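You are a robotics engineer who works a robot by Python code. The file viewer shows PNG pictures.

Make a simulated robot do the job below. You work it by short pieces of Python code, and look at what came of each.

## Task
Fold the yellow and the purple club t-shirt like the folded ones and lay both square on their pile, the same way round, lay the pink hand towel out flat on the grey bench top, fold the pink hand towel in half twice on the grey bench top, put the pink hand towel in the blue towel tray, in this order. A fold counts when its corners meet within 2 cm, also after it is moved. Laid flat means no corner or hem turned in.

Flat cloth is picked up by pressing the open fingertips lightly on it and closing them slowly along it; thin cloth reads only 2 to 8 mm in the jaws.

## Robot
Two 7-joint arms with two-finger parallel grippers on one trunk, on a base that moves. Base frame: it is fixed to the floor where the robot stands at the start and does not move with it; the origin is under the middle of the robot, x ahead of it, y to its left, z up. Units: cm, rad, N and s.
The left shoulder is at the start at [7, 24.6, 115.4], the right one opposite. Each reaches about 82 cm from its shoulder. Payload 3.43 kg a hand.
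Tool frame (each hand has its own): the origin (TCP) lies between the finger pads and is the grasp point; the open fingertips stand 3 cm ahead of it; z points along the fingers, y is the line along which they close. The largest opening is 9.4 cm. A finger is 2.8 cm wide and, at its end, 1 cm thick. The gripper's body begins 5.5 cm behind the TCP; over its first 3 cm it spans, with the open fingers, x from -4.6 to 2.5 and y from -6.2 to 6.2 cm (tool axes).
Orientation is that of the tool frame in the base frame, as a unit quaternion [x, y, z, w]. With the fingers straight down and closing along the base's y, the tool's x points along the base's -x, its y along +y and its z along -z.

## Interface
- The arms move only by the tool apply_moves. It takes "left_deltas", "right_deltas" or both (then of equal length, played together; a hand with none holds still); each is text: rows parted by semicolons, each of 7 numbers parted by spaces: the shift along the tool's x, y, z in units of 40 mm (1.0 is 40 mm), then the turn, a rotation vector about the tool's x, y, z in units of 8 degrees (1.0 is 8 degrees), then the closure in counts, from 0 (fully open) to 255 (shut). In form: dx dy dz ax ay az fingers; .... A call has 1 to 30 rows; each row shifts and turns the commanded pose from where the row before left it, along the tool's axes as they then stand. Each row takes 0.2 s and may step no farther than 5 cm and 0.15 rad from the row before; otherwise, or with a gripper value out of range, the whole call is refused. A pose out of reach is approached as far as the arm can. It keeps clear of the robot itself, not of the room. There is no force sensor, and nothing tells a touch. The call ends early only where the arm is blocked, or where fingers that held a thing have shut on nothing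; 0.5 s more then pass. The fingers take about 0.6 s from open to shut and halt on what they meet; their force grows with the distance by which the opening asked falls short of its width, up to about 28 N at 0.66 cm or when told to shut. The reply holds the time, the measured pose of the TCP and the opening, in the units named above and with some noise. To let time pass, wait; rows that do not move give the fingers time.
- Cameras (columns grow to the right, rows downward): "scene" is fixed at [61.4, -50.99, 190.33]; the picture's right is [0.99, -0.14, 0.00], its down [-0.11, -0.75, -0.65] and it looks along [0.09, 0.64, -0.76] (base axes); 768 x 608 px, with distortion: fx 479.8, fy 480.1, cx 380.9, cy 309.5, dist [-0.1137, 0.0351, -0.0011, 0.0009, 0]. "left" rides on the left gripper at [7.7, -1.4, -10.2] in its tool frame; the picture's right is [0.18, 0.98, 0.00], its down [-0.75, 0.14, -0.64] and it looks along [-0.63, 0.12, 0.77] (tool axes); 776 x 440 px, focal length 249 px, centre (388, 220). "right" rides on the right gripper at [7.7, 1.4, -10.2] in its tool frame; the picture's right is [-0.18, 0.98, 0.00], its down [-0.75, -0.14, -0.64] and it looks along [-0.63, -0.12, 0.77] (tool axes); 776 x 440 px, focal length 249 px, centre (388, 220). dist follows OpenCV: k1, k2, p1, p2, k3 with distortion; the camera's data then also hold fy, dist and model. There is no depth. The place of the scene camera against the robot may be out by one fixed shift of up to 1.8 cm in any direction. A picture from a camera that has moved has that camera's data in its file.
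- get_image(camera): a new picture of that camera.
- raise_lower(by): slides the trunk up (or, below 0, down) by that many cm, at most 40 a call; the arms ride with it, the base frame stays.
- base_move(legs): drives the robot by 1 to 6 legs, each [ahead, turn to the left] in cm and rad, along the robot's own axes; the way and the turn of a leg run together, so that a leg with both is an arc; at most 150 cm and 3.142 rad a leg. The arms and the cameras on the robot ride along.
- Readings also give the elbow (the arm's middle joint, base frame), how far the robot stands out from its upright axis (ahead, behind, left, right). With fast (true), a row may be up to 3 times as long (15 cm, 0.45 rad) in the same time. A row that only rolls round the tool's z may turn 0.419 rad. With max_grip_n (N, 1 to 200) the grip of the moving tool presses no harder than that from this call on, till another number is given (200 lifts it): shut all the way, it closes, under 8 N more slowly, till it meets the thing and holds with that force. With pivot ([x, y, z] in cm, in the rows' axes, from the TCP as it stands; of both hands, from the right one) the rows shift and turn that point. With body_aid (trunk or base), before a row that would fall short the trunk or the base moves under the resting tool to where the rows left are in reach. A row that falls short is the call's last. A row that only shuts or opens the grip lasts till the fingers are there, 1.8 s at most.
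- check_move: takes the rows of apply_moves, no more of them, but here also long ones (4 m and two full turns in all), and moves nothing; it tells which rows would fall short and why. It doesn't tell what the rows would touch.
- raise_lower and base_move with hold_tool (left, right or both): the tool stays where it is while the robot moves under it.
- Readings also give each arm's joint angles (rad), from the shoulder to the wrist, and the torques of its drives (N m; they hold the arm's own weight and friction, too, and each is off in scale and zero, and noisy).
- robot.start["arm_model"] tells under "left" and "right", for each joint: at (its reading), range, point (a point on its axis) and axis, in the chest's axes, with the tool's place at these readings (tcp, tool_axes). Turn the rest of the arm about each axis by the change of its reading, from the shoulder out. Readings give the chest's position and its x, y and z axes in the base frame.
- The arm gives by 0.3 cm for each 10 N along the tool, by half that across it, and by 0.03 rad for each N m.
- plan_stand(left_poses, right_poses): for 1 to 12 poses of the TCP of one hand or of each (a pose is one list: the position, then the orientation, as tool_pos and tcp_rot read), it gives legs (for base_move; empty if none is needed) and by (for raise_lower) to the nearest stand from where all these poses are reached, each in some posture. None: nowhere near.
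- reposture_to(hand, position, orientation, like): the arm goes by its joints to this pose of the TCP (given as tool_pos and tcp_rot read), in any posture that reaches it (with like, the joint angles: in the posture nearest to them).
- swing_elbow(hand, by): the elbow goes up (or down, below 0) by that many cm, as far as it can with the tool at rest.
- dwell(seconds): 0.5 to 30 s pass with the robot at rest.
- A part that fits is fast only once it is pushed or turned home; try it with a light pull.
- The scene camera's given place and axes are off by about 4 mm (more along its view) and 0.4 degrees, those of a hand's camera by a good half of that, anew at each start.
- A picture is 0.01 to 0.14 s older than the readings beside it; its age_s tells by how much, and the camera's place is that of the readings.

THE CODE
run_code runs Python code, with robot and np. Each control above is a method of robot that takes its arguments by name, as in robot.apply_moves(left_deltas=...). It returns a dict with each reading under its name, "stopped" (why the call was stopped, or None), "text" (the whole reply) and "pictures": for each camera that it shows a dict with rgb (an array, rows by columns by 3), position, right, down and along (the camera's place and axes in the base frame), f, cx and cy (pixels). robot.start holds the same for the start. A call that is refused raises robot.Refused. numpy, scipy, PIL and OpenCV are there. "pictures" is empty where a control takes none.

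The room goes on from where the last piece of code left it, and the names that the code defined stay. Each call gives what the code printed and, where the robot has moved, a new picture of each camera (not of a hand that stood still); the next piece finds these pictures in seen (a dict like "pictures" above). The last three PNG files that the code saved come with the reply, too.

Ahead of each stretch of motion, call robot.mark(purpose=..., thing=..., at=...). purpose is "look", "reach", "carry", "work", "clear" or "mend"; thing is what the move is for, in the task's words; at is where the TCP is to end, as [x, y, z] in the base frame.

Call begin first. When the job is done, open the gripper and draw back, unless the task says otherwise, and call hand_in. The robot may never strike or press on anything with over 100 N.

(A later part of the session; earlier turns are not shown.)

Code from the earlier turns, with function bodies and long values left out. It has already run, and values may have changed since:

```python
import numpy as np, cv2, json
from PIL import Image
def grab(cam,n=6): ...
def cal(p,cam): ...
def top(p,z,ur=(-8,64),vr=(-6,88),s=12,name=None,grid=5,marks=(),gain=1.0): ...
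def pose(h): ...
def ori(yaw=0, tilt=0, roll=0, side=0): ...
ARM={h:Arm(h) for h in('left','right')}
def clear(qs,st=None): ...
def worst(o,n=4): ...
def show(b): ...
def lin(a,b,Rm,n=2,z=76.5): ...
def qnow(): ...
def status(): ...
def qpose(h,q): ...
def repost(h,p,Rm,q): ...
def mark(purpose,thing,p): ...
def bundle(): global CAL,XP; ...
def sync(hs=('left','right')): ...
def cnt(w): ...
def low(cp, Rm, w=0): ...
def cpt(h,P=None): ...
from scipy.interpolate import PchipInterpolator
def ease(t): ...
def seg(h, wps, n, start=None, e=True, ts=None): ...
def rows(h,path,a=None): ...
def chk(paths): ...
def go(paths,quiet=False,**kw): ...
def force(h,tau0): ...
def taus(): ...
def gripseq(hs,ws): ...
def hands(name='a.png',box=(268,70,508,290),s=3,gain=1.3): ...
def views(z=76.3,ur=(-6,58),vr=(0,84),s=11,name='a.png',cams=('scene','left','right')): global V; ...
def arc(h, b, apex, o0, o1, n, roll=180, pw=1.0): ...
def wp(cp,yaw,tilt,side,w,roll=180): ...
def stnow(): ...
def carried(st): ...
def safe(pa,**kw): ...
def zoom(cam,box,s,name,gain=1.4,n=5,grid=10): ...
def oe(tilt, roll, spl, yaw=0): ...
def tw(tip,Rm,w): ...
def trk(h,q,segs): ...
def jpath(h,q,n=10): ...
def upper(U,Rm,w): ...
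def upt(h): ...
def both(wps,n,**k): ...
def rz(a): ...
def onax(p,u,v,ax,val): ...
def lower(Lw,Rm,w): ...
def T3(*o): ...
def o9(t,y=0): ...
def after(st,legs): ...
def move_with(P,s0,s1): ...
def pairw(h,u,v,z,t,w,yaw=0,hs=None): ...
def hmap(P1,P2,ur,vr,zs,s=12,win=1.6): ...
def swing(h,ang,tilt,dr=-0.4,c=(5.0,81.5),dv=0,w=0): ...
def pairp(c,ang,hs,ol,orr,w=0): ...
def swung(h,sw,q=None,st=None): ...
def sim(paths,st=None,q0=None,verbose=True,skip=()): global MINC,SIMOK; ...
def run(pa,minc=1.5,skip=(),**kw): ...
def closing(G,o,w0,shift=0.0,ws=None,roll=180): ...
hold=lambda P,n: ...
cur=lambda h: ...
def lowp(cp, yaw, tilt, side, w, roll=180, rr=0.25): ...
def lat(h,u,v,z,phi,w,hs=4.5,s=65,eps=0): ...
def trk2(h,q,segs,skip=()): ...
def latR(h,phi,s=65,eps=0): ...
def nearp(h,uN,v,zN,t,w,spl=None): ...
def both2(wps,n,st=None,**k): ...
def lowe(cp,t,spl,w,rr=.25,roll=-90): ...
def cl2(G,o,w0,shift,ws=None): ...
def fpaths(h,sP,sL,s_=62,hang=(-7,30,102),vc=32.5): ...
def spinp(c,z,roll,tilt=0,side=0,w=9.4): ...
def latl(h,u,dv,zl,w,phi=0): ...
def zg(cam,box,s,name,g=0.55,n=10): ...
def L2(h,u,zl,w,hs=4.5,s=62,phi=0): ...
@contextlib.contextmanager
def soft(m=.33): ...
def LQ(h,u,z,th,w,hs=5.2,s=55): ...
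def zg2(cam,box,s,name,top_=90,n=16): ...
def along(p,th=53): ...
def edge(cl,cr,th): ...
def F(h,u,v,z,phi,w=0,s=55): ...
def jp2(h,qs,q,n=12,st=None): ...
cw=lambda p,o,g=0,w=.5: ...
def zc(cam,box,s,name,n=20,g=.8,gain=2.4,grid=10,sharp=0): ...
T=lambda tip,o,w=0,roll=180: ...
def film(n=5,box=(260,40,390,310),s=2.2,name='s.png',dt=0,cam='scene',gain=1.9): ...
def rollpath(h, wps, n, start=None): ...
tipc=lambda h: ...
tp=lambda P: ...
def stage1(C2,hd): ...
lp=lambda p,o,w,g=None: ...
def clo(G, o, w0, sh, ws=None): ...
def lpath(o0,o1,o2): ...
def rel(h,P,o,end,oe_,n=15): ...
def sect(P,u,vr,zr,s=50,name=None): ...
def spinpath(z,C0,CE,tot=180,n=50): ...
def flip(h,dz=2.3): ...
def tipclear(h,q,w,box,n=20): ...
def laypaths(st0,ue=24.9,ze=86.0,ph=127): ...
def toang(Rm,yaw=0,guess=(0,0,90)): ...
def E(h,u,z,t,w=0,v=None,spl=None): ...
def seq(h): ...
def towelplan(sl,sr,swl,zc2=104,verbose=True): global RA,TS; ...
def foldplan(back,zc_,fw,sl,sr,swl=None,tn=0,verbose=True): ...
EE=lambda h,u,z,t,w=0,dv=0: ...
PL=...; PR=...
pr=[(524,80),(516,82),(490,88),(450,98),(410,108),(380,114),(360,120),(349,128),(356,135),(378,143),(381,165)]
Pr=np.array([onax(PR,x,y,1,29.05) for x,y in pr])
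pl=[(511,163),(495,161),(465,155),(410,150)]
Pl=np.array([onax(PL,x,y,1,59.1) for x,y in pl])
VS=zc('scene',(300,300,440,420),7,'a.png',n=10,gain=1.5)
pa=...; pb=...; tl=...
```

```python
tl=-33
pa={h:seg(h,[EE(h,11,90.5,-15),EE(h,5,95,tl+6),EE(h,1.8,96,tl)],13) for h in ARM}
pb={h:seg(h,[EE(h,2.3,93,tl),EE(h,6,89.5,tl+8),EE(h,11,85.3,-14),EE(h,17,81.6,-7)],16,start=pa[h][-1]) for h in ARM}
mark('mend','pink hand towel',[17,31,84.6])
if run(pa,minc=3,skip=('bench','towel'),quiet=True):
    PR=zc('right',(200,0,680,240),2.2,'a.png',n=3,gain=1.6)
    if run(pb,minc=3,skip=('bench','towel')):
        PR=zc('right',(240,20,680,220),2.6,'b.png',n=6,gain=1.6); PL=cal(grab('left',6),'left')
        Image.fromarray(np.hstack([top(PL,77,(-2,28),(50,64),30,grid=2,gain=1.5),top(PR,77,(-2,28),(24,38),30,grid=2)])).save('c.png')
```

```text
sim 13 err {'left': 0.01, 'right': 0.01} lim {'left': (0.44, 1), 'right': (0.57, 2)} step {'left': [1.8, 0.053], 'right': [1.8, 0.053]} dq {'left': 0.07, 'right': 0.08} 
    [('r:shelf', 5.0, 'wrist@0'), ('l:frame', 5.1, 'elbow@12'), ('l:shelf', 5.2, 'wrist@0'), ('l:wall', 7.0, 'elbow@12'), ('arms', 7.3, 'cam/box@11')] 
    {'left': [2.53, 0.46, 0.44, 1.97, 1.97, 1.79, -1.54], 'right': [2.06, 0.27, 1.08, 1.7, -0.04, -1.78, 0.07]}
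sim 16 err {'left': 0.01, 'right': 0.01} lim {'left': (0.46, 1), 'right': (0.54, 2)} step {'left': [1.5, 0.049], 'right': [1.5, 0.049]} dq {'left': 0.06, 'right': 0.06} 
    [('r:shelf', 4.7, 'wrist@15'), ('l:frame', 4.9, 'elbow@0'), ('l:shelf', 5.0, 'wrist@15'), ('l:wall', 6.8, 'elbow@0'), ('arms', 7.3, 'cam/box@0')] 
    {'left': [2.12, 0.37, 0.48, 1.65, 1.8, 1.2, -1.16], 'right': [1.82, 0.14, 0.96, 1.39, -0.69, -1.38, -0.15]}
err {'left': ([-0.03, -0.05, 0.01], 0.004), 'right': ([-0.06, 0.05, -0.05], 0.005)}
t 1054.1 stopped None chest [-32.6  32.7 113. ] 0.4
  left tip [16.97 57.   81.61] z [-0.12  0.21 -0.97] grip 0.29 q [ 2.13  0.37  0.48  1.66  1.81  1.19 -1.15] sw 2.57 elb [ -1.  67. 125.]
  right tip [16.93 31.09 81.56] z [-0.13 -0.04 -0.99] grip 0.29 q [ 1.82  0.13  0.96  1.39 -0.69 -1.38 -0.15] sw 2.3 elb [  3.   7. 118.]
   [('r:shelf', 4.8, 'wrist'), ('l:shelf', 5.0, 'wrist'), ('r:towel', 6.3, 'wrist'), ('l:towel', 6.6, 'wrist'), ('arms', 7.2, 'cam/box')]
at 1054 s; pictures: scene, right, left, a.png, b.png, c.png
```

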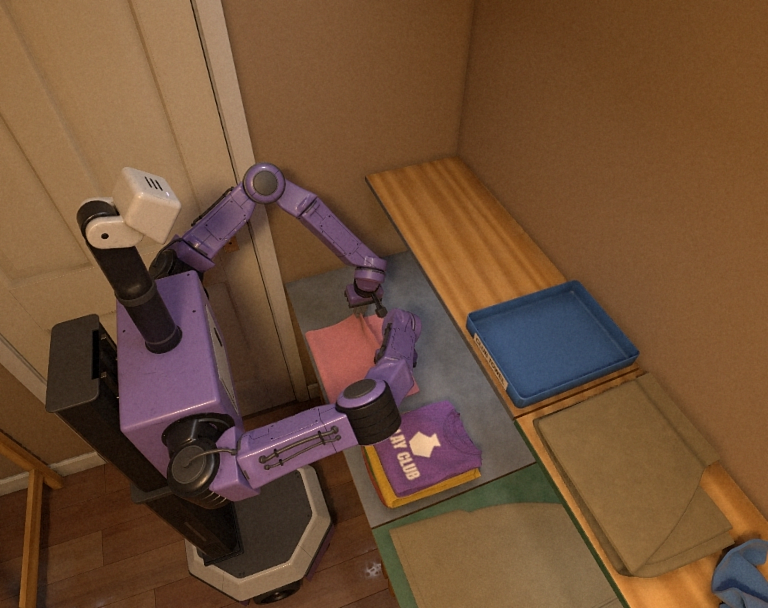

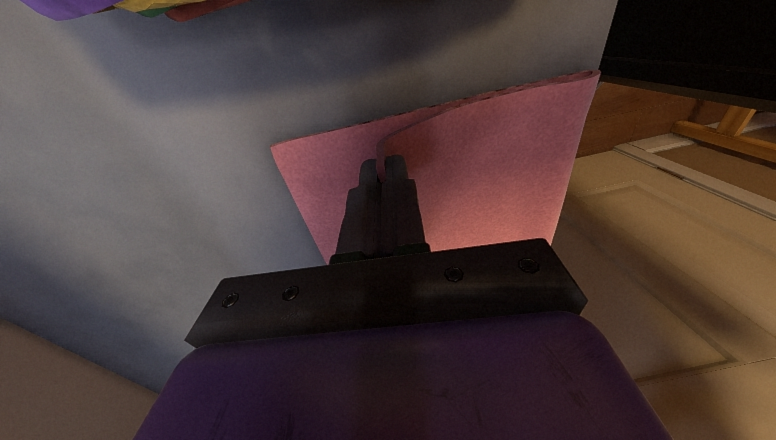

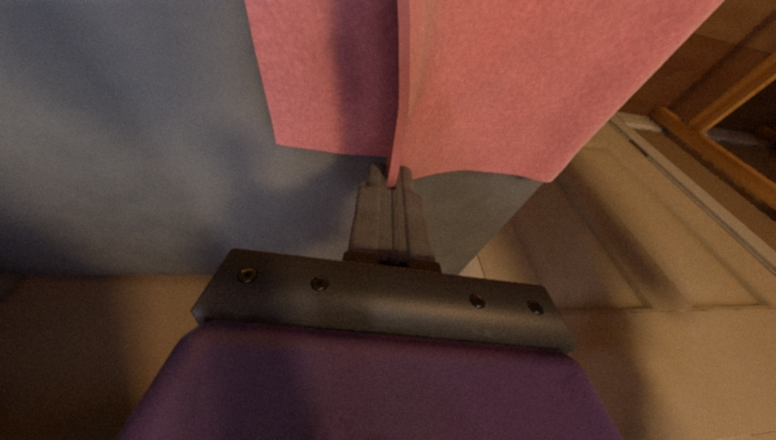

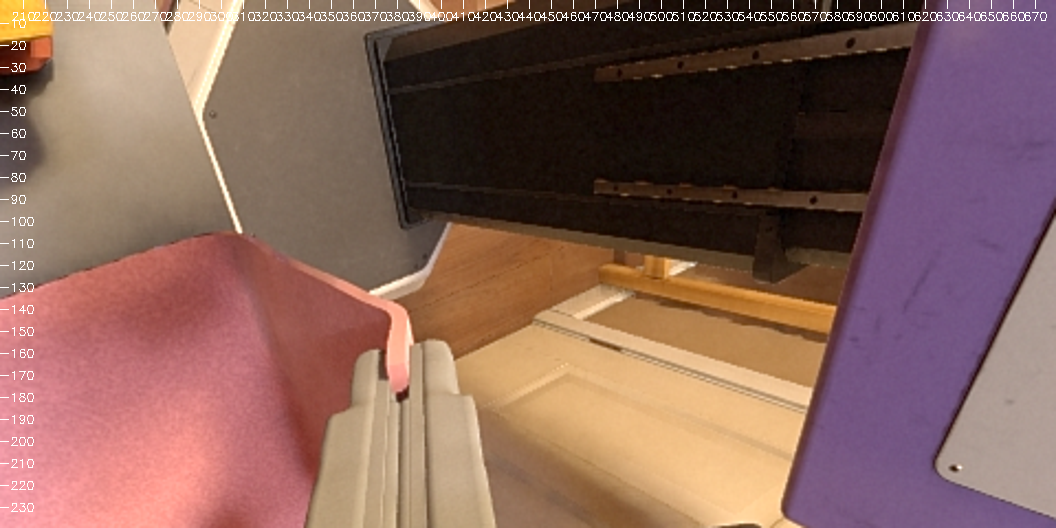

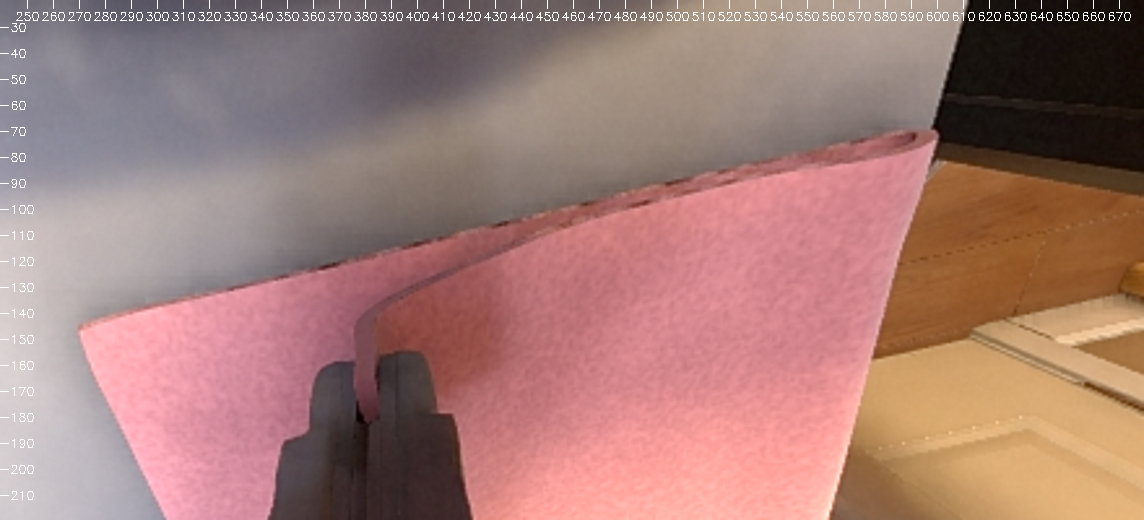

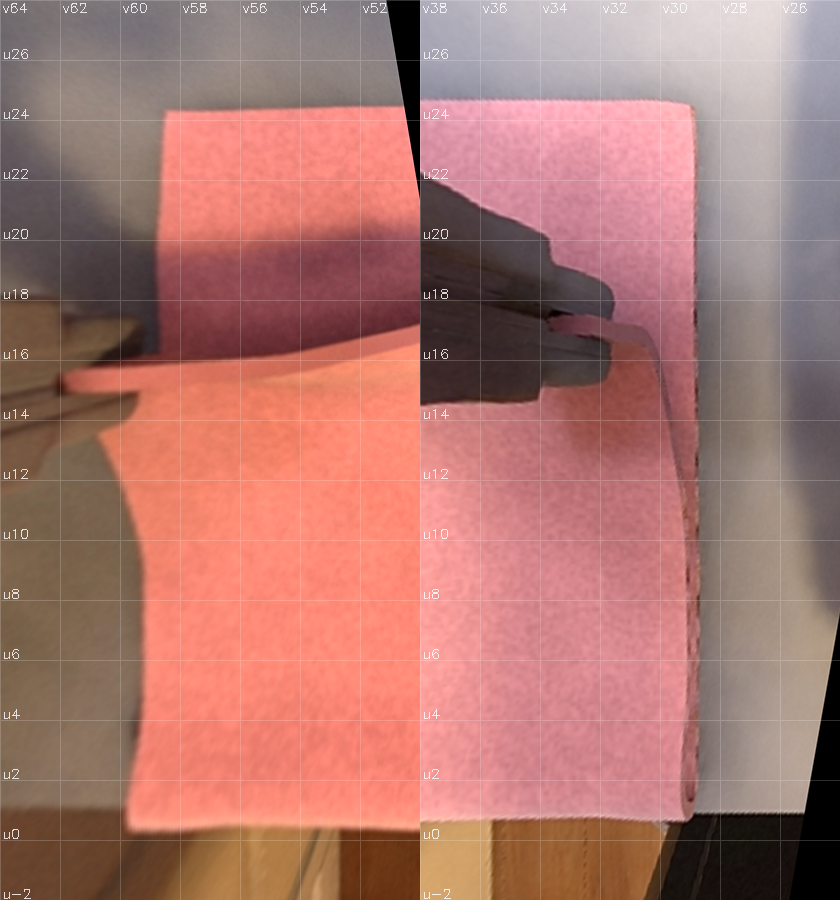

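```python
FV={'left':57.0,'right':31.0}
pa={h:seg(h,[EE(h,19.8,79.3,-6),EE(h,{'left':21.85,'right':22.05}[h],77.9,-4)],8) for h in ARM}
mark('work','pink hand towel',[22,31,80.9])
if run(pa,minc=2.5,skip=('bench','towel')):
    PR=zc('right',(240,40,720,260),2.4,'a.png',n=6,gain=2.0); PL=zc('left',(240,40,720,260),2.4,'b.png',n=6,gain=1.6)
    Image.fromarray(np.hstack([top(PL,76.4,(-2,28),(50,64),30,grid=2),top(PR,76.4,(-2,28),(24,38),30,grid=2)])).save('c.png')
```

```text
sim 8 err {'left': 0.01, 'right': 0.01} lim {'left': (0.7, 2), 'right': (0.46, 2)} step {'left': [1.0, 0.012], 'right': [1.0, 0.012]} dq {'left': 0.04, 'right': 0.05} 
    [('r:pile', 3.9, 'cam@7'), ('r:shelf', 3.9, 'wrist@4'), ('l:shelf', 4.3, 'wrist@4'), ('arms', 7.3, 'cam/box@5'), ('r:tray', 7.7, 'fa3@7')] 
    {'left': [1.96, 0.3, 0.5, 1.42, 1.81, 1.15, -1.19], 'right': [1.68, 0.05, 0.95, 1.12, -0.74, -1.36, -0.27]}
err {'left': ([0.01, -0.02, 0.05], 0.004), 'right': ([-0.03, 0.03, -0.05], 0.004)}
t 1056.2 stopped None chest [-32.6  32.7 113.1] 0.4
  left tip [21.86 56.97 77.95] z [-0.07  0.2  -0.98] grip 0.29 q [ 1.96  0.31  0.51  1.42  1.8   1.16 -1.19] sw 2.56 elb [  1.  65. 121.]
  right tip [22.02 31.03 77.85] z [-0.07 -0.04 -1.  ] grip 0.29 q [ 1.68  0.05  0.96  1.12 -0.75 -1.36 -0.26] sw 2.27 elb [  4.   9. 114.]
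   [('r:pile', 3.9, 'cam'), ('r:shelf', 4.0, 'wrist'), ('l:shelf', 4.4, 'wrist'), ('r:towel', 5.7, 'wrist'), ('l:towel', 6.2, 'wrist')]
at 1056 s; pictures: scene, right, left, a.png, b.png, c.png
```

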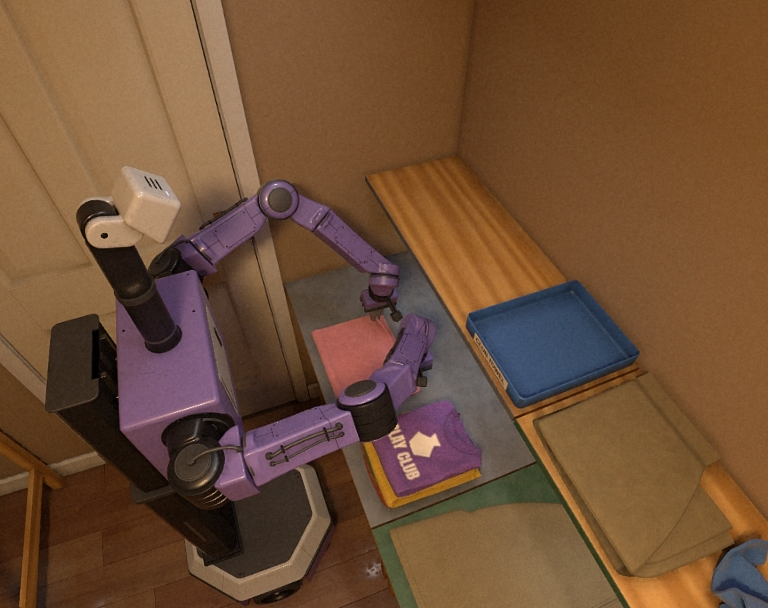

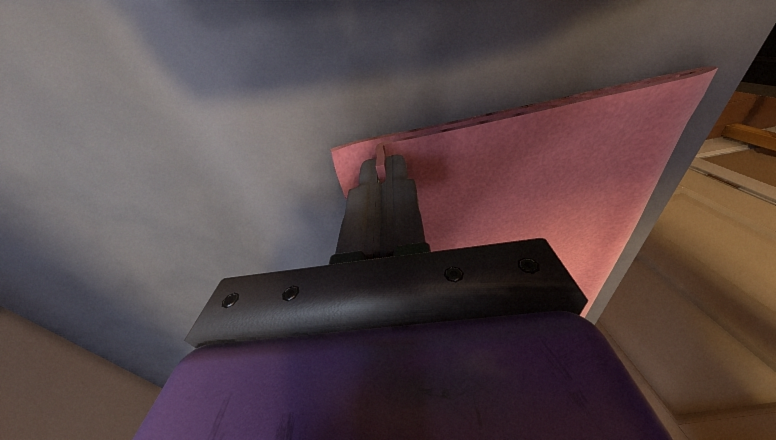

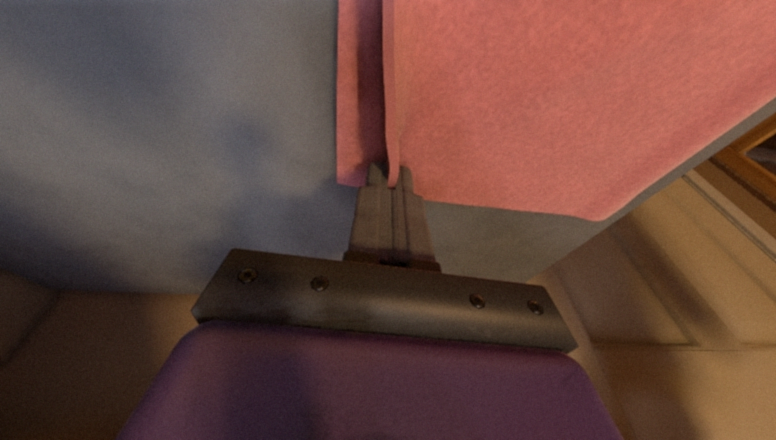

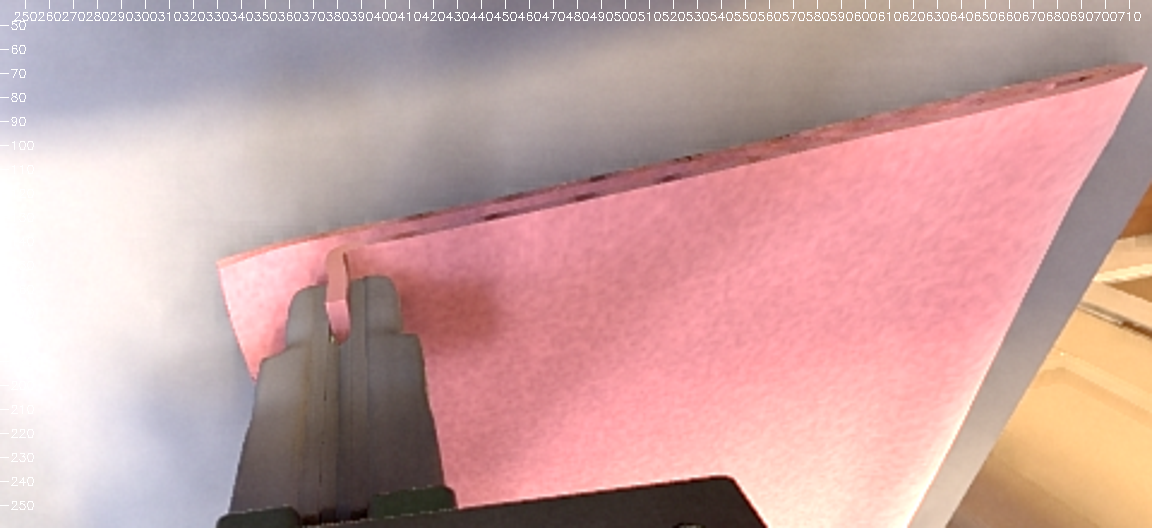

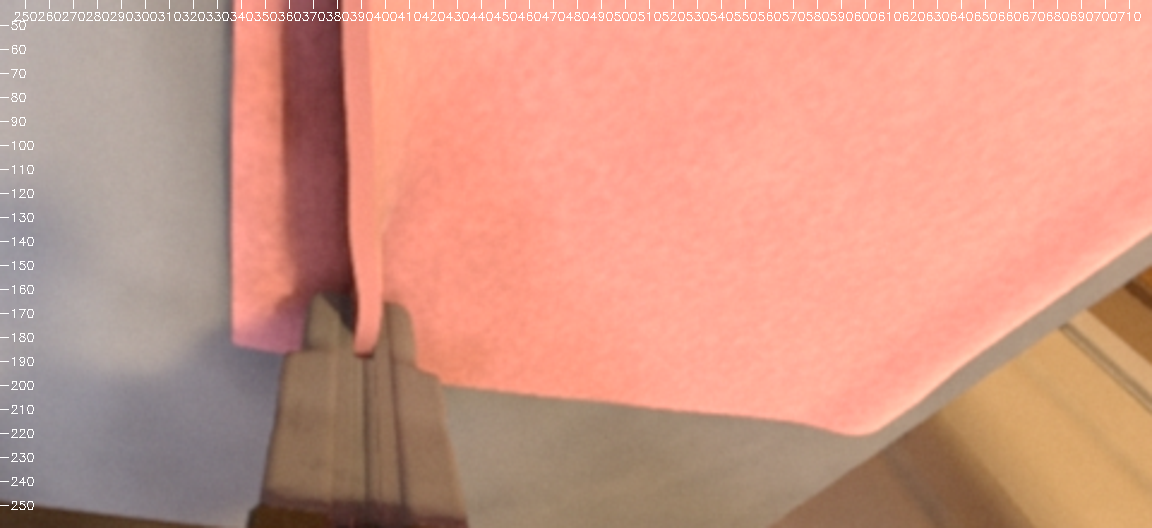

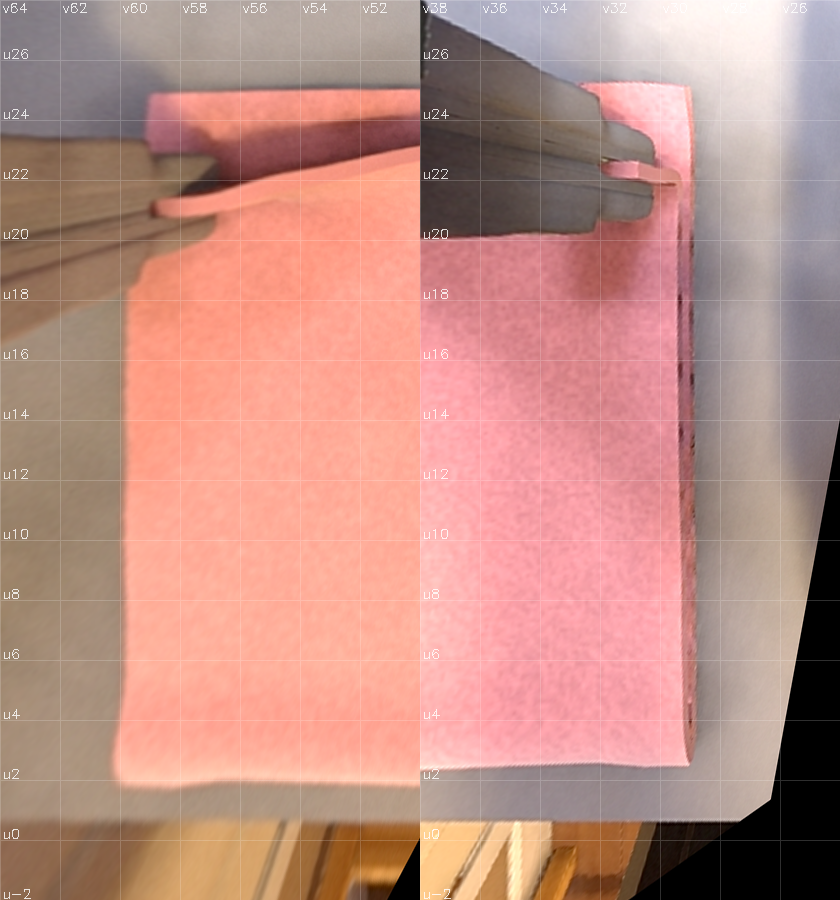

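```python
s0=stnow()
rel={h:seg(h,[EE(h,22.3,77.9,-4),EE(h,23.5,78.1,-2,2.4),EE(h,25.8,78.3,6,2.4),EE(h,24,82,12,4)],14,ts=[0,.1,.42,.72,1],e=False) for h in ARM}
with soft(): qr=sim(rel,skip=('bench','towel'))
def f2plan(ub,zc_,vl,vr,sl,sr,far=20,tl=-8):
    s1=(ub,s0[1],s0[2],zc_); V={'left':vl,'right':vr}; S={'left':sl,'right':sr}
    c1=carried(s1); 
    st={h:move_with(rel[h][-1],s0,s1) for h in ARM}
    pa={h:seg(h,[upper([0,V[h],81],oe(60,-90,S[h]),8),upper([0.2,V[h],76.6],oe(60,-90,S[h]),8),E(h,-.4,76.6,60,v=V[h],spl=S[h])],20,start=st[h]) for h in ARM}
    c=far-15
    pb={h:seg(h,[E(h,u,z,t,v=V[h],spl=S[h]) for u,z,t in((-3,79,50),(c-8,84,30),(c-2,88,0),(c+5,84,tl),(far-2.8,78.4,tl),(far+1,78.8,5))],30,start=pa[h][-1]) for h in ARM}
    print('=====',ub,zc_,vl,vr,sl,sr,far,tl)
    with soft():
        q=sim(pa,s1,qr,skip=('bench','towel')); q=sim(pb,s1,q,skip=('bench','towel'))
for ub,z in((-42,113),(-45,113),(-45,105),(-48,105)): f2plan(ub,z,49.7,31,2,-2)
```

```text
sim 14 err {'left': 0, 'right': 0} lim {'left': (0.7, 2), 'right': (0.44, 2)} step {'left': [1.6, 0.033], 'right': [1.6, 0.033]} dq {'left': 0.08, 'right': 0.09} 
    [('r:shelf', 3.4, 'wrist@5'), ('l:shelf', 3.8, 'wrist@5'), ('r:pile', 3.9, 'cam@0'), ('r:tray', 7.3, 'fa3@5'), ('arms', 7.3, 'cam/box@0')] 
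    {'left': [2.14, 0.34, 0.44, 1.66, 1.62, 0.9, -0.81], 'right': [1.88, 0.1, 0.88, 1.4, -1.03, -1.12, -0.07]}
===== -42 113 49.7 31 2 -2 20 -8
sim 20 err {'left': 0.01, 'right': 0.01} lim {'left': (0.07, 4), 'right': (0.0, 2)} step {'left': [2.6, 0.07], 'right': [2.6, 0.069]} dq {'left': 0.23, 'right': 0.2} 
    [('arms', 1.9, 'cam/box@12'), ('r:chest', 3.5, 'wrist@14'), ('l:chest', 3.6, 'wrist@14'), ('r:pile', 6.4, 'cam@3'), ('l:frame', 8.3, 'elbow@0')] 
    {'left': [1.87, -0.15, 0.25, 2.3, -0.27, 1.83, 0.91], 'right': [1.81, -0.34, 0.59, 2.04, -1.9, -1.82, 1.81]}
sim 30 err {'left': 0.61, 'right': 0} lim {'left': (0.0, 4), 'right': (0.07, 2)} step {'left': [2.6, 0.084], 'right': [2.6, 0.084]} dq {'left': 0.37, 'right': 0.17} 
    [('arms', 1.9, 'cam/box@7'), ('r:chest', 4.3, 'wrist@3'), ('r:pile', 4.4, 'cam@25'), ('l:chest', 4.5, 'wrist@3'), ('l:shelf', 6.0, 'wrist@24')] 
    {'left': [1.85, 0.16, 0.55, 1.1, 2.04, 1.04, -1.29], 'right': [1.56, -0.05, 1.05, 0.76, -0.88, -1.39, -0.39]}
===== -45 113 49.7 31 2 -2 20 -8
sim 20 err {'left': 0, 'right': 0} lim {'left': (0.14, 4), 'right': (0.0, 2)} step {'left': [2.6, 0.071], 'right': [2.6, 0.071]} dq {'left': 0.22, 'right': 0.19} 
    [('arms', 1.9, 'cam/box@12'), ('r:chest', 6.5, 'wrist@14'), ('l:chest', 6.6, 'wrist@14'), ('r:pile', 6.7, 'cam@2'), ('l:frame', 8.6, 'elbow@0')] 
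    {'left': [1.89, -0.07, 0.26, 2.24, -0.26, 1.73, 0.88], 'right': [1.85, -0.35, 0.56, 1.98, -1.96, -1.68, 1.75]}
sim 30 err {'left': 0.01, 'right': 5.08} lim {'left': (0.05, 4), 'right': (0.0, 2)} step {'left': [2.6, 0.084], 'right': [2.6, 0.084]} dq {'left': 0.39, 'right': 0.58} 
    [('arms', 1.2, 'cam/box@23'), ('r:pile', 2.0, 'cam@27'), ('l:shelf', 6.0, 'wrist@24'), ('r:shelf', 6.5, 'wrist@28'), ('r:chest', 7.3, 'wrist@3')] 
    {'left': [1.75, 0.1, 0.56, 0.86, 2.08, 1.14, -1.44], 'right': [1.45, -0.32, 0.55, 0.2, -0.26, -1.47, -0.68]}
===== -45 105 49.7 31 2 -2 20 -8
sim 20 err {'left': 0.08, 'right': 0} lim {'left': (0.0, 4), 'right': (0.0, 2)} step {'left': [2.7, 0.072], 'right': [2.6, 0.071]} dq {'left': 0.21, 'right': 0.18} 
    [('r:pile', -0.1, 'cam@0'), ('arms', 1.9, 'cam/box@12'), ('r:chest', 6.5, 'wrist@14'), ('l:chest', 6.6, 'wrist@14'), ('l:frame', 8.6, 'elbow@0')] 
    {'left': [2.19, 0.02, 0.33, 2.45, -0.15, 1.61, 0.85], 'right': [2.17, -0.32, 0.69, 2.17, -1.86, -1.57, 1.68]}
sim 30 err {'left': 1.57, 'right': 0.52} lim {'left': (0.0, 4), 'right': (0.0, 4)} step {'left': [2.6, 0.084], 'right': [2.6, 0.084]} dq {'left': 0.32, 'right': 0.42} 
    [('arms', 1.6, 'cam/box@29'), ('r:pile', 4.3, 'cam@24'), ('l:shelf', 6.0, 'wrist@24'), ('r:shelf', 6.1, 'wrist@29'), ('r:chest', 7.3, 'wrist@3')] 
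    {'left': [1.93, 0.13, 0.56, 0.97, 2.09, 1.25, -1.47], 'right': [1.51, -0.38, 0.54, 0.03, -0.1, -1.72, -0.63]}
===== -48 105 49.7 31 2 -2 20 -8
sim 20 err {'left': 0.01, 'right': 0} lim {'left': (0.07, 4), 'right': (0.0, 2)} step {'left': [2.6, 0.073], 'right': [2.3, 0.073]} dq {'left': 0.2, 'right': 0.17} 
    [('r:pile', -0.0, 'cam@0'), ('arms', 1.9, 'cam/box@12'), ('l:handle', 8.7, 'elbow@0'), ('l:frame', 9.5, 'elbow@0'), ('r:chest', 9.5, 'wrist@13')] 
    {'left': [2.18, 0.09, 0.33, 2.38, -0.14, 1.51, 0.81], 'right': [2.19, -0.33, 0.64, 2.1, -1.91, -1.44, 1.62]}
sim 30 err {'left': 0.01, 'right': 3.04} lim {'left': (0.02, 4), 'right': (0.0, 2)} step {'left': [2.6, 0.084], 'right': [2.6, 0.084]} dq {'left': 0.3, 'right': 0.57} 
    [('arms', 1.6, 'cam/box@22'), ('r:pile', 4.1, 'cam@24'), ('l:shelf', 6.0, 'wrist@24'), ('r:shelf', 7.7, 'wrist@29'), ('l:wall', 8.7, 'elbow@13')] 
    {'left': [1.8, 0.04, 0.57, 0.65, 2.09, 1.39, -1.63], 'right': [1.74, -0.4, -0.23, 0.43, 0.62, -1.45, -0.79]}
at 1056 s; pictures: none, as the robot has not moved
```

```python
rel={h:seg(h,[EE(h,22.3+(.1 if h=='right' else 0),77.9,-4),EE(h,23.5,78.1,-2,2.4),EE(h,25.8,78.3,6,2.4)],10,ts=[0,.14,.58,1],e=False) for h in ARM}
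up={'left':seg('left',[EE('left',24.5,81.5,12,3.5),tw([19,53,84.5],ori(0,6,-108,6),7)],9,start=rel['left'][-1]),
    'right':seg('right',[EE('right',24.5,81.5,12,3.5),EE('right',15,90,20,6,dv=-3)],9,start=rel['right'][-1])}
mark('clear','pink hand towel',up['right'][-1][0])
if run({h:rel[h]+up[h] for h in ARM},minc=2.5,skip=('bench','towel')):
    PR=zc('right',(200,20,600,260),2.4,'a.png',n=6,gain=1.6); PL=zc('left',(140,0,640,260),2,'b.png',n=6,gain=1.6); VS=cal(grab('scene',6),'scene')
    Image.fromarray(np.hstack([top(PL,76.6,(-2,28),(46,64),30,grid=2),top(PR,76.6,(-2,28),(24,42),30,grid=2)])).save('c.png')
```

```text
sim 19 err {'left': 0.01, 'right': 0} lim {'left': (0.7, 2), 'right': (0.45, 2)} step {'left': [1.5, 0.068], 'right': [2.5, 0.044]} dq {'left': 0.09, 'right': 0.12} 
    [('r:shelf', 3.4, 'wrist@5'), ('l:shelf', 3.8, 'wrist@5'), ('r:pile', 3.9, 'cam@0'), ('l:frame', 6.8, 'elbow@18'), ('arms', 7.3, 'cam/box@0')] 
    {'left': [2.24, 0.4, 0.51, 1.8, 1.73, 0.97, -0.58], 'right': [2.27, 0.25, 0.84, 2.0, -1.19, -1.05, 0.3]}
err {'left': ([0.02, -0.02, 0.0], 0.004), 'right': ([-0.05, 0.05, -0.03], 0.002)}
t 1060.8 stopped None chest [-32.6  32.6 113. ] 0.4
  left tip [19.03 52.97 84.5 ] z [ 0.11  0.1  -0.99] grip 6.99 q [ 2.24  0.39  0.5   1.8   1.74  0.96 -0.58] sw 2.55 elb [ -3.  67. 128.]
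  right tip [14.96 28.05 89.97] z [ 0.34 -0.03 -0.94] grip 6.09 q [ 2.27  0.25  0.84  2.   -1.2  -1.05  0.3 ] sw 2.55 elb [ -2.   3. 130.]
   [('l:shelf', 6.9, 'wrist'), ('l:frame', 7.0, 'elbow'), ('l:towel', 8.2, 'wrist'), ('l:wall', 8.9, 'elbow'), ('arms', 11.8, 'cam/body-')]
at 1061 s; pictures: scene, right, left, a.png, b.png, c.png
```

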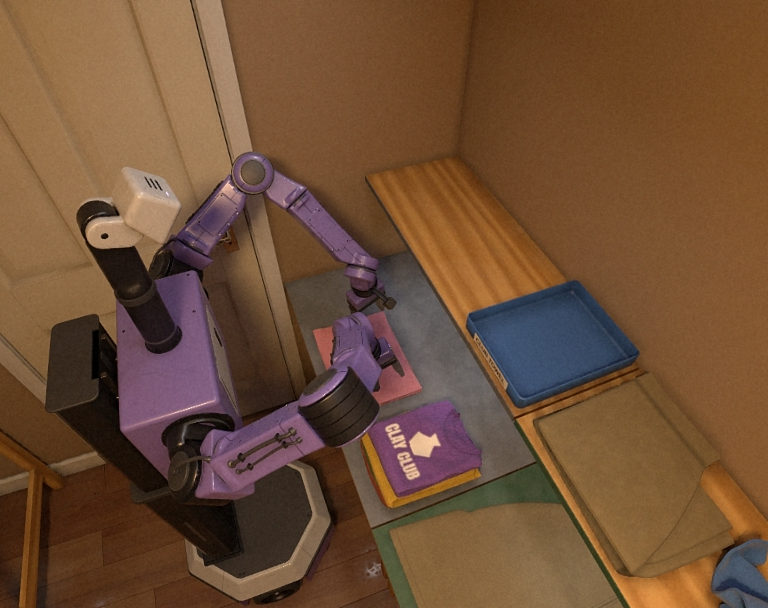

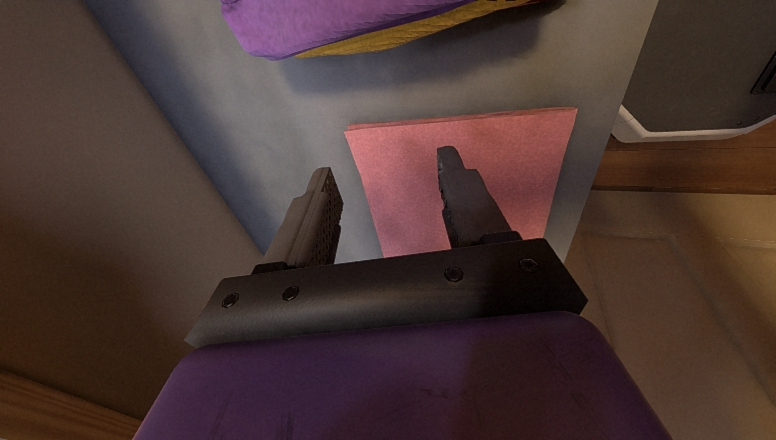

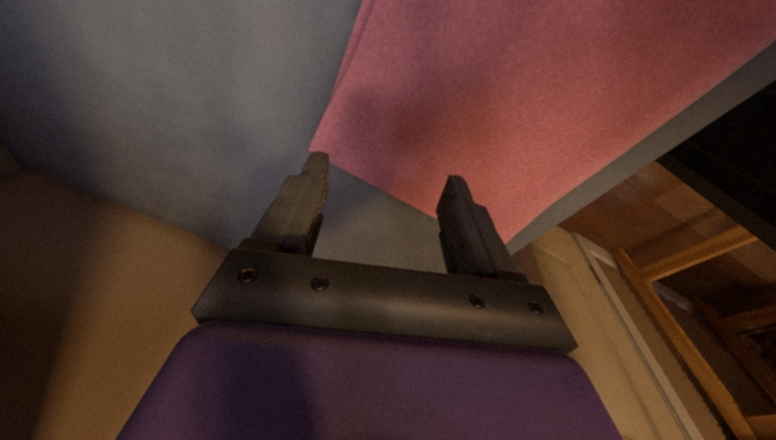

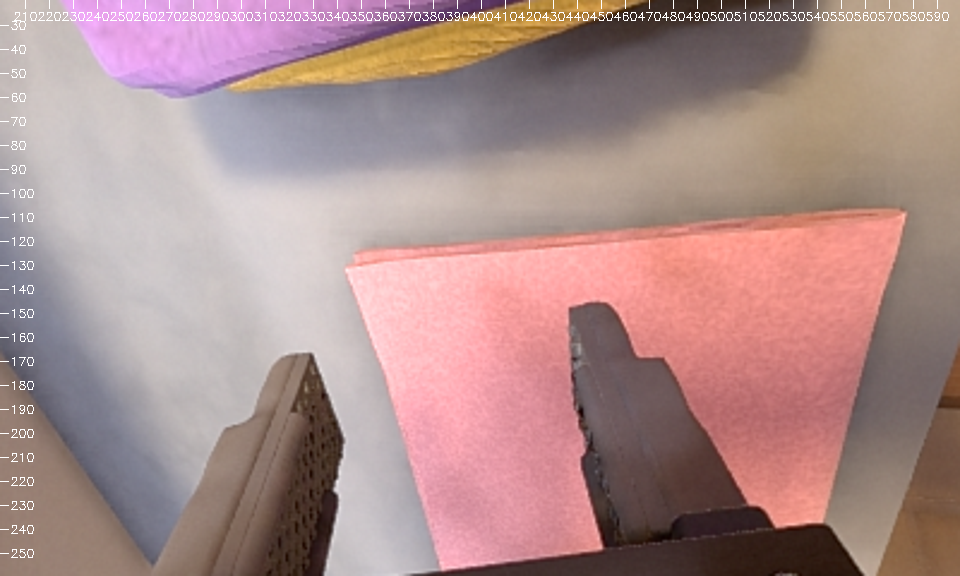

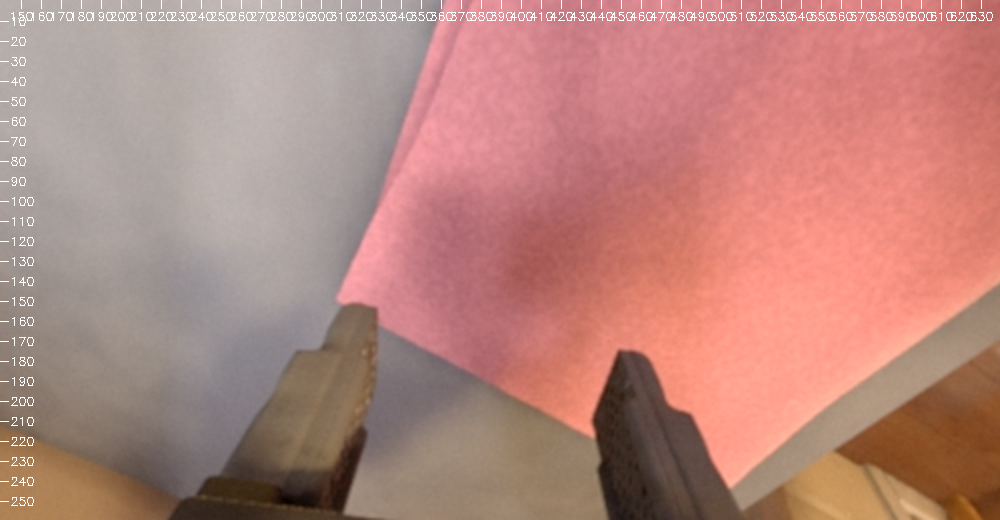

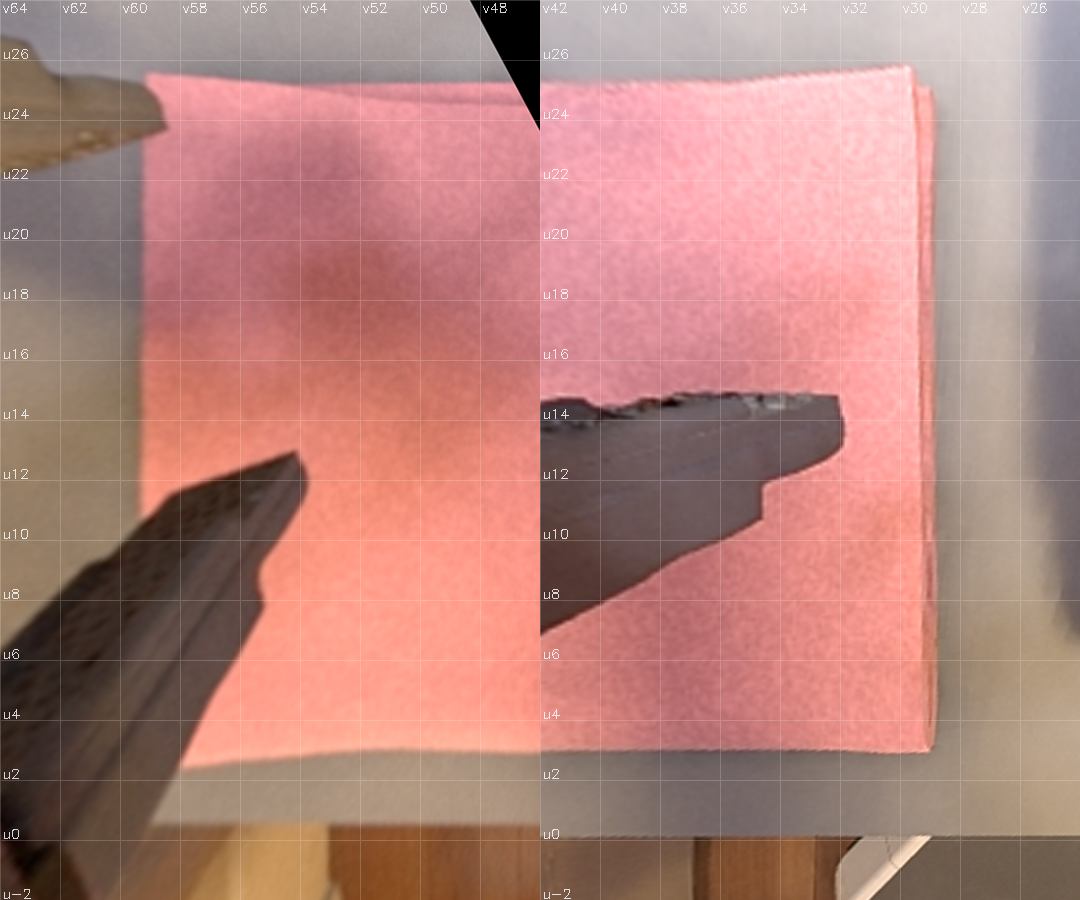

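```python
zs=76.5; C0=np.array([14.2,44.1]); CE=np.array([13.0,42.4]); RS=-135
def spin2(z,C0,CM,CE,r0,tot,n=24):
    t=np.linspace(0,1,n+1)[1:]; t=.6*t+.4*ease(t); c=PchipInterpolator([0,.45,1],np.array([C0,CM,CE]))(t)
    return [spinp(ci,z,r0+tot*ti) for ci,ti in zip(c,t)]
pl=seg('left',[spinp(C0+[.6,1.5],80.5,RS+3),spinp(C0,78,RS),spinp(C0,zs,RS)],12,ts=[0,.55,.78,1])
pr=seg('right',[E('right',13,93,28,8,v=24,spl=2)],12)
ps_=spin2(zs,C0,[16.3,43.6],CE,RS,91)
with soft():
    q=sim({'left':pl,'right':pr},skip=('bench','towel')); q=sim({'left':ps_},q0=q,skip=('bench','towel'))
    s0=stnow(); s1=after(s0,[[-25,0]]); V={'left':51.7,'right':33.1}; S={'left':-4,'right':4}
    ul=seg('left',[spinp(CE,79,RS+91),E('left',14,87,25,8,v=48,spl=-4)],10,start=ps_[-1]); q=sim({'left':ul},q0=q,skip=('bench','towel'))
    st={'left':move_with(ul[-1],s0,s1),'right':move_with(pr[-1],s0,s1)}
    pa={h:seg(h,[upper([0,V[h],81],oe(60,-90,S[h]),8),upper([0.2,V[h],76.6],oe(60,-90,S[h]),8),E(h,-.4,76.6,60,v=V[h],spl=S[h])],20,start=st[h]) for h in ARM}
    q=sim(pa,s1,q,skip=('bench','towel'))
    pb={h:seg(h,[E(h,u,z,t,v=V[h],spl=S[h]) for u,z,t in((-3,79,50),(-6,84,30),(-5,86,5))],14,start=pa[h][-1]) for h in ARM}
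    q=sim(pb,s1,q,skip=('bench','towel'))
    s2=after(s1,[[22,0]])
    print([worst(clear(q,after(s1,[[x,0]])),2) for x in(10,22)])
```

```text
sim 12 err {'left': 0.01, 'right': 0.01} lim {'left': (0.63, 2), 'right': (0.24, 4)} step {'left': [1.6, 0.09], 'right': [0.6, 0.017]} dq {'left': 0.1, 'right': 0.03} 
    [('l:shelf', 7.1, 'wrist@0'), ('l:frame', 7.3, 'elbow@0'), ('l:wall', 9.2, 'elbow@0'), ('arms', 9.6, 'wrist/box@4'), ('r:pile', 12.3, 'body+@3')] 
    {'left': [2.02, 0.23, 0.58, 1.76, 1.82, 0.81, 0.07], 'right': [2.44, 0.44, 0.77, 2.27, -1.45, -0.98, 0.44]}
sim 24 err {'left': 0} lim {'left': (0.63, 2)} step {'left': [0.4, 0.079]} dq {'left': 0.08} 
    [('arms', 10.0, 'wrist/body-@23'), ('l:shelf', 10.1, 'wrist@10'), ('l:frame', 11.3, 'elbow@23'), ('l:pile', 11.7, 'cam@16'), ('l:handle', 12.7, 'sh@0')] 
    {'left': [1.97, 0.26, 0.67, 1.78, 1.68, 0.89, -1.43]}
sim 10 err {'left': 0} lim {'left': (0.25, 4)} step {'left': [1.6, 0.13]} dq {'left': 0.21} 
    [('l:frame', 4.4, 'elbow@9'), ('l:wall', 6.3, 'elbow@9'), ('arms', 7.8, 'cam/body+@3'), ('l:shelf', 11.9, 'wrist@1'), ('l:handle', 12.7, 'sh@9')] 
    {'left': [2.43, 0.49, 0.49, 2.27, 1.07, 0.7, -0.03]}
sim 20 err {'left': 0, 'right': 0.01} lim {'left': (0.25, 4), 'right': (0.16, 5)} step {'left': [2.2, 0.055], 'right': [2.5, 0.047]} dq {'left': 0.14, 'right': 0.08} 
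    [('l:handle', 1.7, 'elbow@15'), ('l:wall', 3.5, 'elbow@9'), ('arms', 4.6, 'cam/box@15'), ('l:frame', 10.8, 'elbow@14'), ('r:pile', 13.5, 'body-@19')] 
    {'left': [1.77, 0.54, 0.49, 1.93, -0.42, 1.19, 0.58], 'right': [1.74, -0.12, 0.59, 1.66, -2.34, -1.3, 1.33]}
sim 14 err {'left': 0.01, 'right': 0.01} lim {'left': (0.36, 4), 'right': (0.21, 5)} step {'left': [1.5, 0.104], 'right': [1.5, 0.104]} dq {'left': 0.56, 'right': 0.22} 
    [('l:wall', 3.7, 'elbow@4'), ('l:handle', 3.8, 'elbow@0'), ('arms', 4.6, 'cam/box@0'), ('l:frame', 10.9, 'elbow@0'), ('r:pile', 13.7, 'body-@0')] 
    {'left': [2.27, 0.44, 0.48, 1.76, 2.0, 0.87, -1.1], 'right': [1.97, 0.15, 0.93, 1.5, -0.82, -1.14, -0.14]}
[[('arms', 4.6, 'cam/box'), ('l:wall', 7.6, 'elbow')], [('arms', 4.6, 'cam/box'), ('l:frame', 5.6, 'elbow')]]
at 1061 s; pictures: none, as the robot has not moved
```

```python
mark('reach','pink hand towel',pl[-1][0])
if run({'left':pl,'right':pr},minc=3,skip=('bench','towel')):
    print('tip z',(pose('left')[0]+3*pose('left')[1][:,2]).round(2))
    mark('work','pink hand towel',ps_[-1][0])
    run({'left':ps_},minc=3,skip=('bench','towel'))
    VS=cal(grab('scene',6),'scene'); VL=cal(grab('left',5),'left'); VR=cal(grab('right',5),'right')
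    Image.fromarray(np.hstack([top(p,76.6,(-6,32),(24,60),15,grid=2,gain=1.4) for p in(VS,VL,VR)])).save('a.png')
```

```text
sim 12 err {'left': 0.01, 'right': 0.01} lim {'left': (0.63, 2), 'right': (0.24, 4)} step {'left': [1.6, 0.09], 'right': [0.6, 0.017]} dq {'left': 0.1, 'right': 0.03} 
    [('l:shelf', 7.1, 'wrist@0'), ('l:frame', 7.3, 'elbow@0'), ('l:wall', 9.2, 'elbow@0'), ('arms', 9.6, 'wrist/box@4'), ('r:pile', 12.3, 'body+@3')] 
    {'left': [2.02, 0.23, 0.58, 1.76, 1.82, 0.81, 0.07], 'right': [2.44, 0.44, 0.77, 2.27, -1.45, -0.98, 0.44]}
err {'left': ([0.03, -0.02, 0.23], 0.002), 'right': ([-0.07, 0.09, -0.02], 0.006)}
t 1063.6 stopped None chest [-32.7  32.7 113. ] 0.4
  left tip [14.23 44.08 76.73] z [ 0.  0. -1.] grip 9.18 q [2.03 0.23 0.58 1.76 1.82 0.82 0.06] sw 2.58 elb [  1.  63. 123.]
  right tip [12.92 24.08 92.98] z [ 0.47  0.03 -0.88] grip 7.9 q [ 2.45  0.43  0.76  2.27 -1.44 -0.97  0.44] sw 2.55 elb [ -6.  -2. 133.]
   [('l:bench', 8.5, 'body+'), ('arms', 11.7, 'wrist/body-'), ('l:shelf', 11.7, 'wrist'), ('l:frame', 11.8, 'elbow'), ('l:handle', 12.6, 'sh')]
tip z [14.23 44.08 76.73]
sim 24 err {'left': 0} lim {'left': (0.63, 2)} step {'left': [0.4, 0.079]} dq {'left': 0.08} 
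    [('arms', 9.9, 'wrist/body-@23'), ('l:shelf', 10.1, 'wrist@10'), ('l:frame', 11.2, 'elbow@23'), ('l:pile', 11.7, 'cam@16'), ('l:handle', 12.6, 'sh@0')] 
    {'left': [1.97, 0.26, 0.67, 1.78, 1.69, 0.89, -1.44]}
err {'left': ([0.13, -0.03, 0.24], 0.007)}
t 1068.8 stopped None chest [-32.6  32.7 112.9] 0.4
  left tip [13.15 42.37 76.74] z [ 0.01 -0.   -1.  ] grip 9.17 q [ 1.98  0.26  0.66  1.78  1.69  0.88 -1.43] sw 2.49 elb [  1.  63. 122.]
  right tip [12.97 24.07 92.96] z [ 0.47  0.03 -0.88] grip 7.9 q [ 2.44  0.44  0.77  2.27 -1.44 -0.98  0.43] sw 2.53 elb [ -6.  -2. 132.]
   [('l:bench', 8.5, 'body+'), ('arms', 9.9, 'wrist/body-'), ('l:frame', 11.2, 'elbow'), ('l:pile', 12.4, 'cam'), ('l:handle', 12.6, 'sh')]
at 1069 s; pictures: scene, right, left, a.png
```

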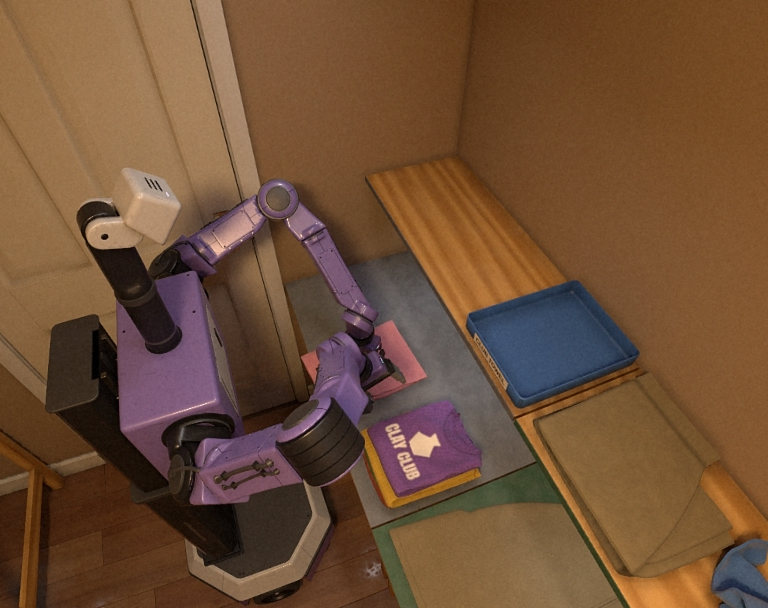

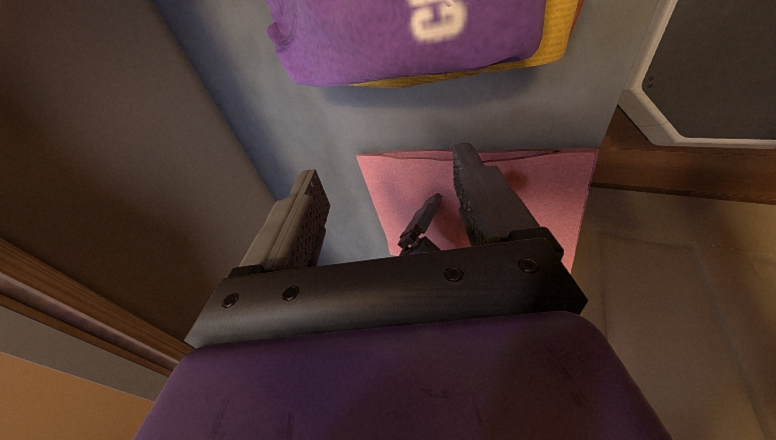

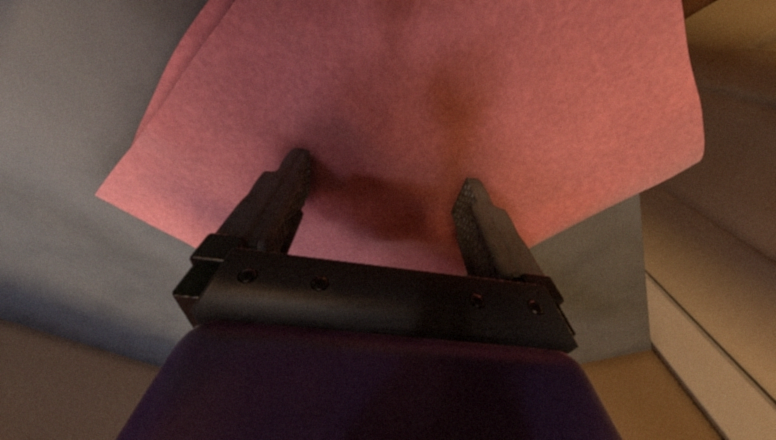

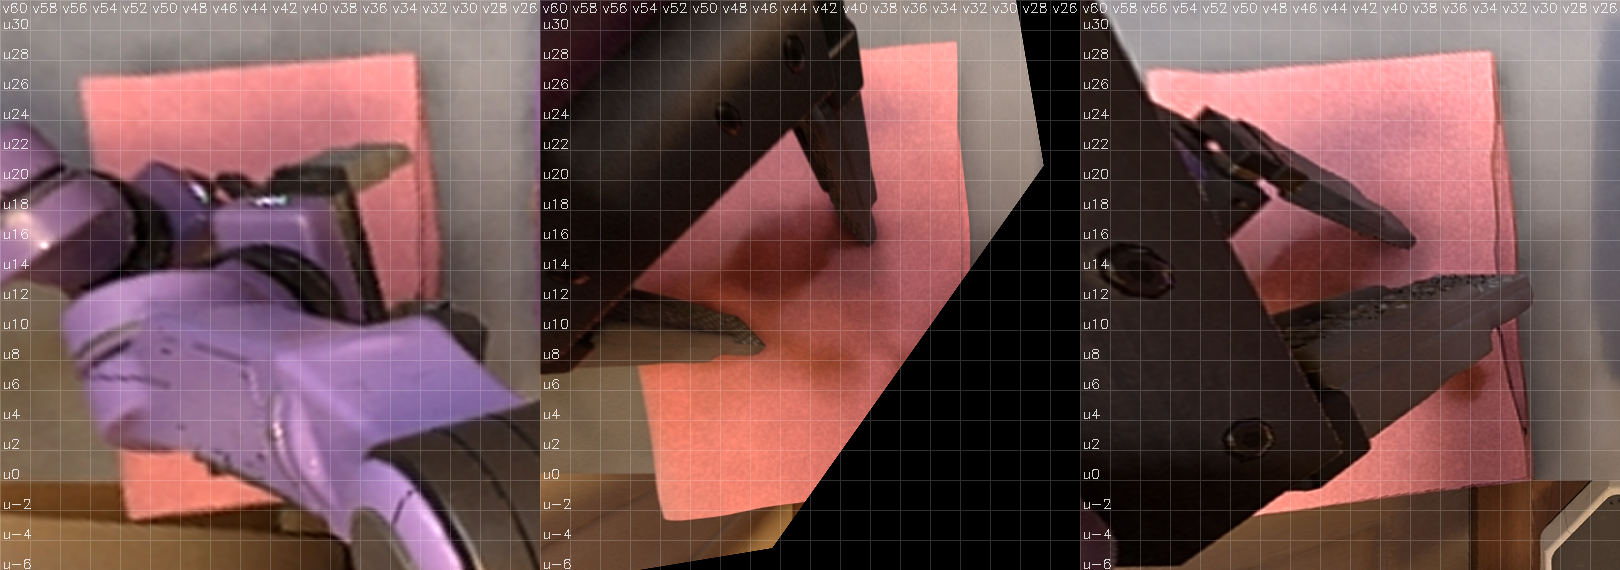

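```python
CE2=CE+[-.3,0.1]
pa=[spinp(CE+(CE2-CE)*t,zs,RS+91+6.2*t) for t in(.33,.67,1)]
if run({'left':pa},minc=3,skip=('bench','towel'),quiet=True):
    VS=cal(grab('scene',6),'scene'); VL=cal(grab('left',5),'left'); VR=cal(grab('right',5),'right')
    Image.fromarray(np.hstack([top(p,76.6,(-6,32),(24,60),15,grid=2,gain=1.4) for p in(VS,VL,VR)])).save('a.png')
```

```text
sim 3 err {'left': 0} lim {'left': (0.66, 2)} step {'left': [0.1, 0.037]} dq {'left': 0.04} 
    [('arms', 9.9, 'wrist/body-@0'), ('l:frame', 11.1, 'elbow@2'), ('l:pile', 12.6, 'cam@0'), ('l:handle', 12.6, 'sh@2'), ('l:wall', 12.7, 'elbow@2')] 
    {'left': [1.98, 0.27, 0.66, 1.79, 1.68, 0.88, -1.53]}
at 1070 s; pictures: scene, left, a.png
```

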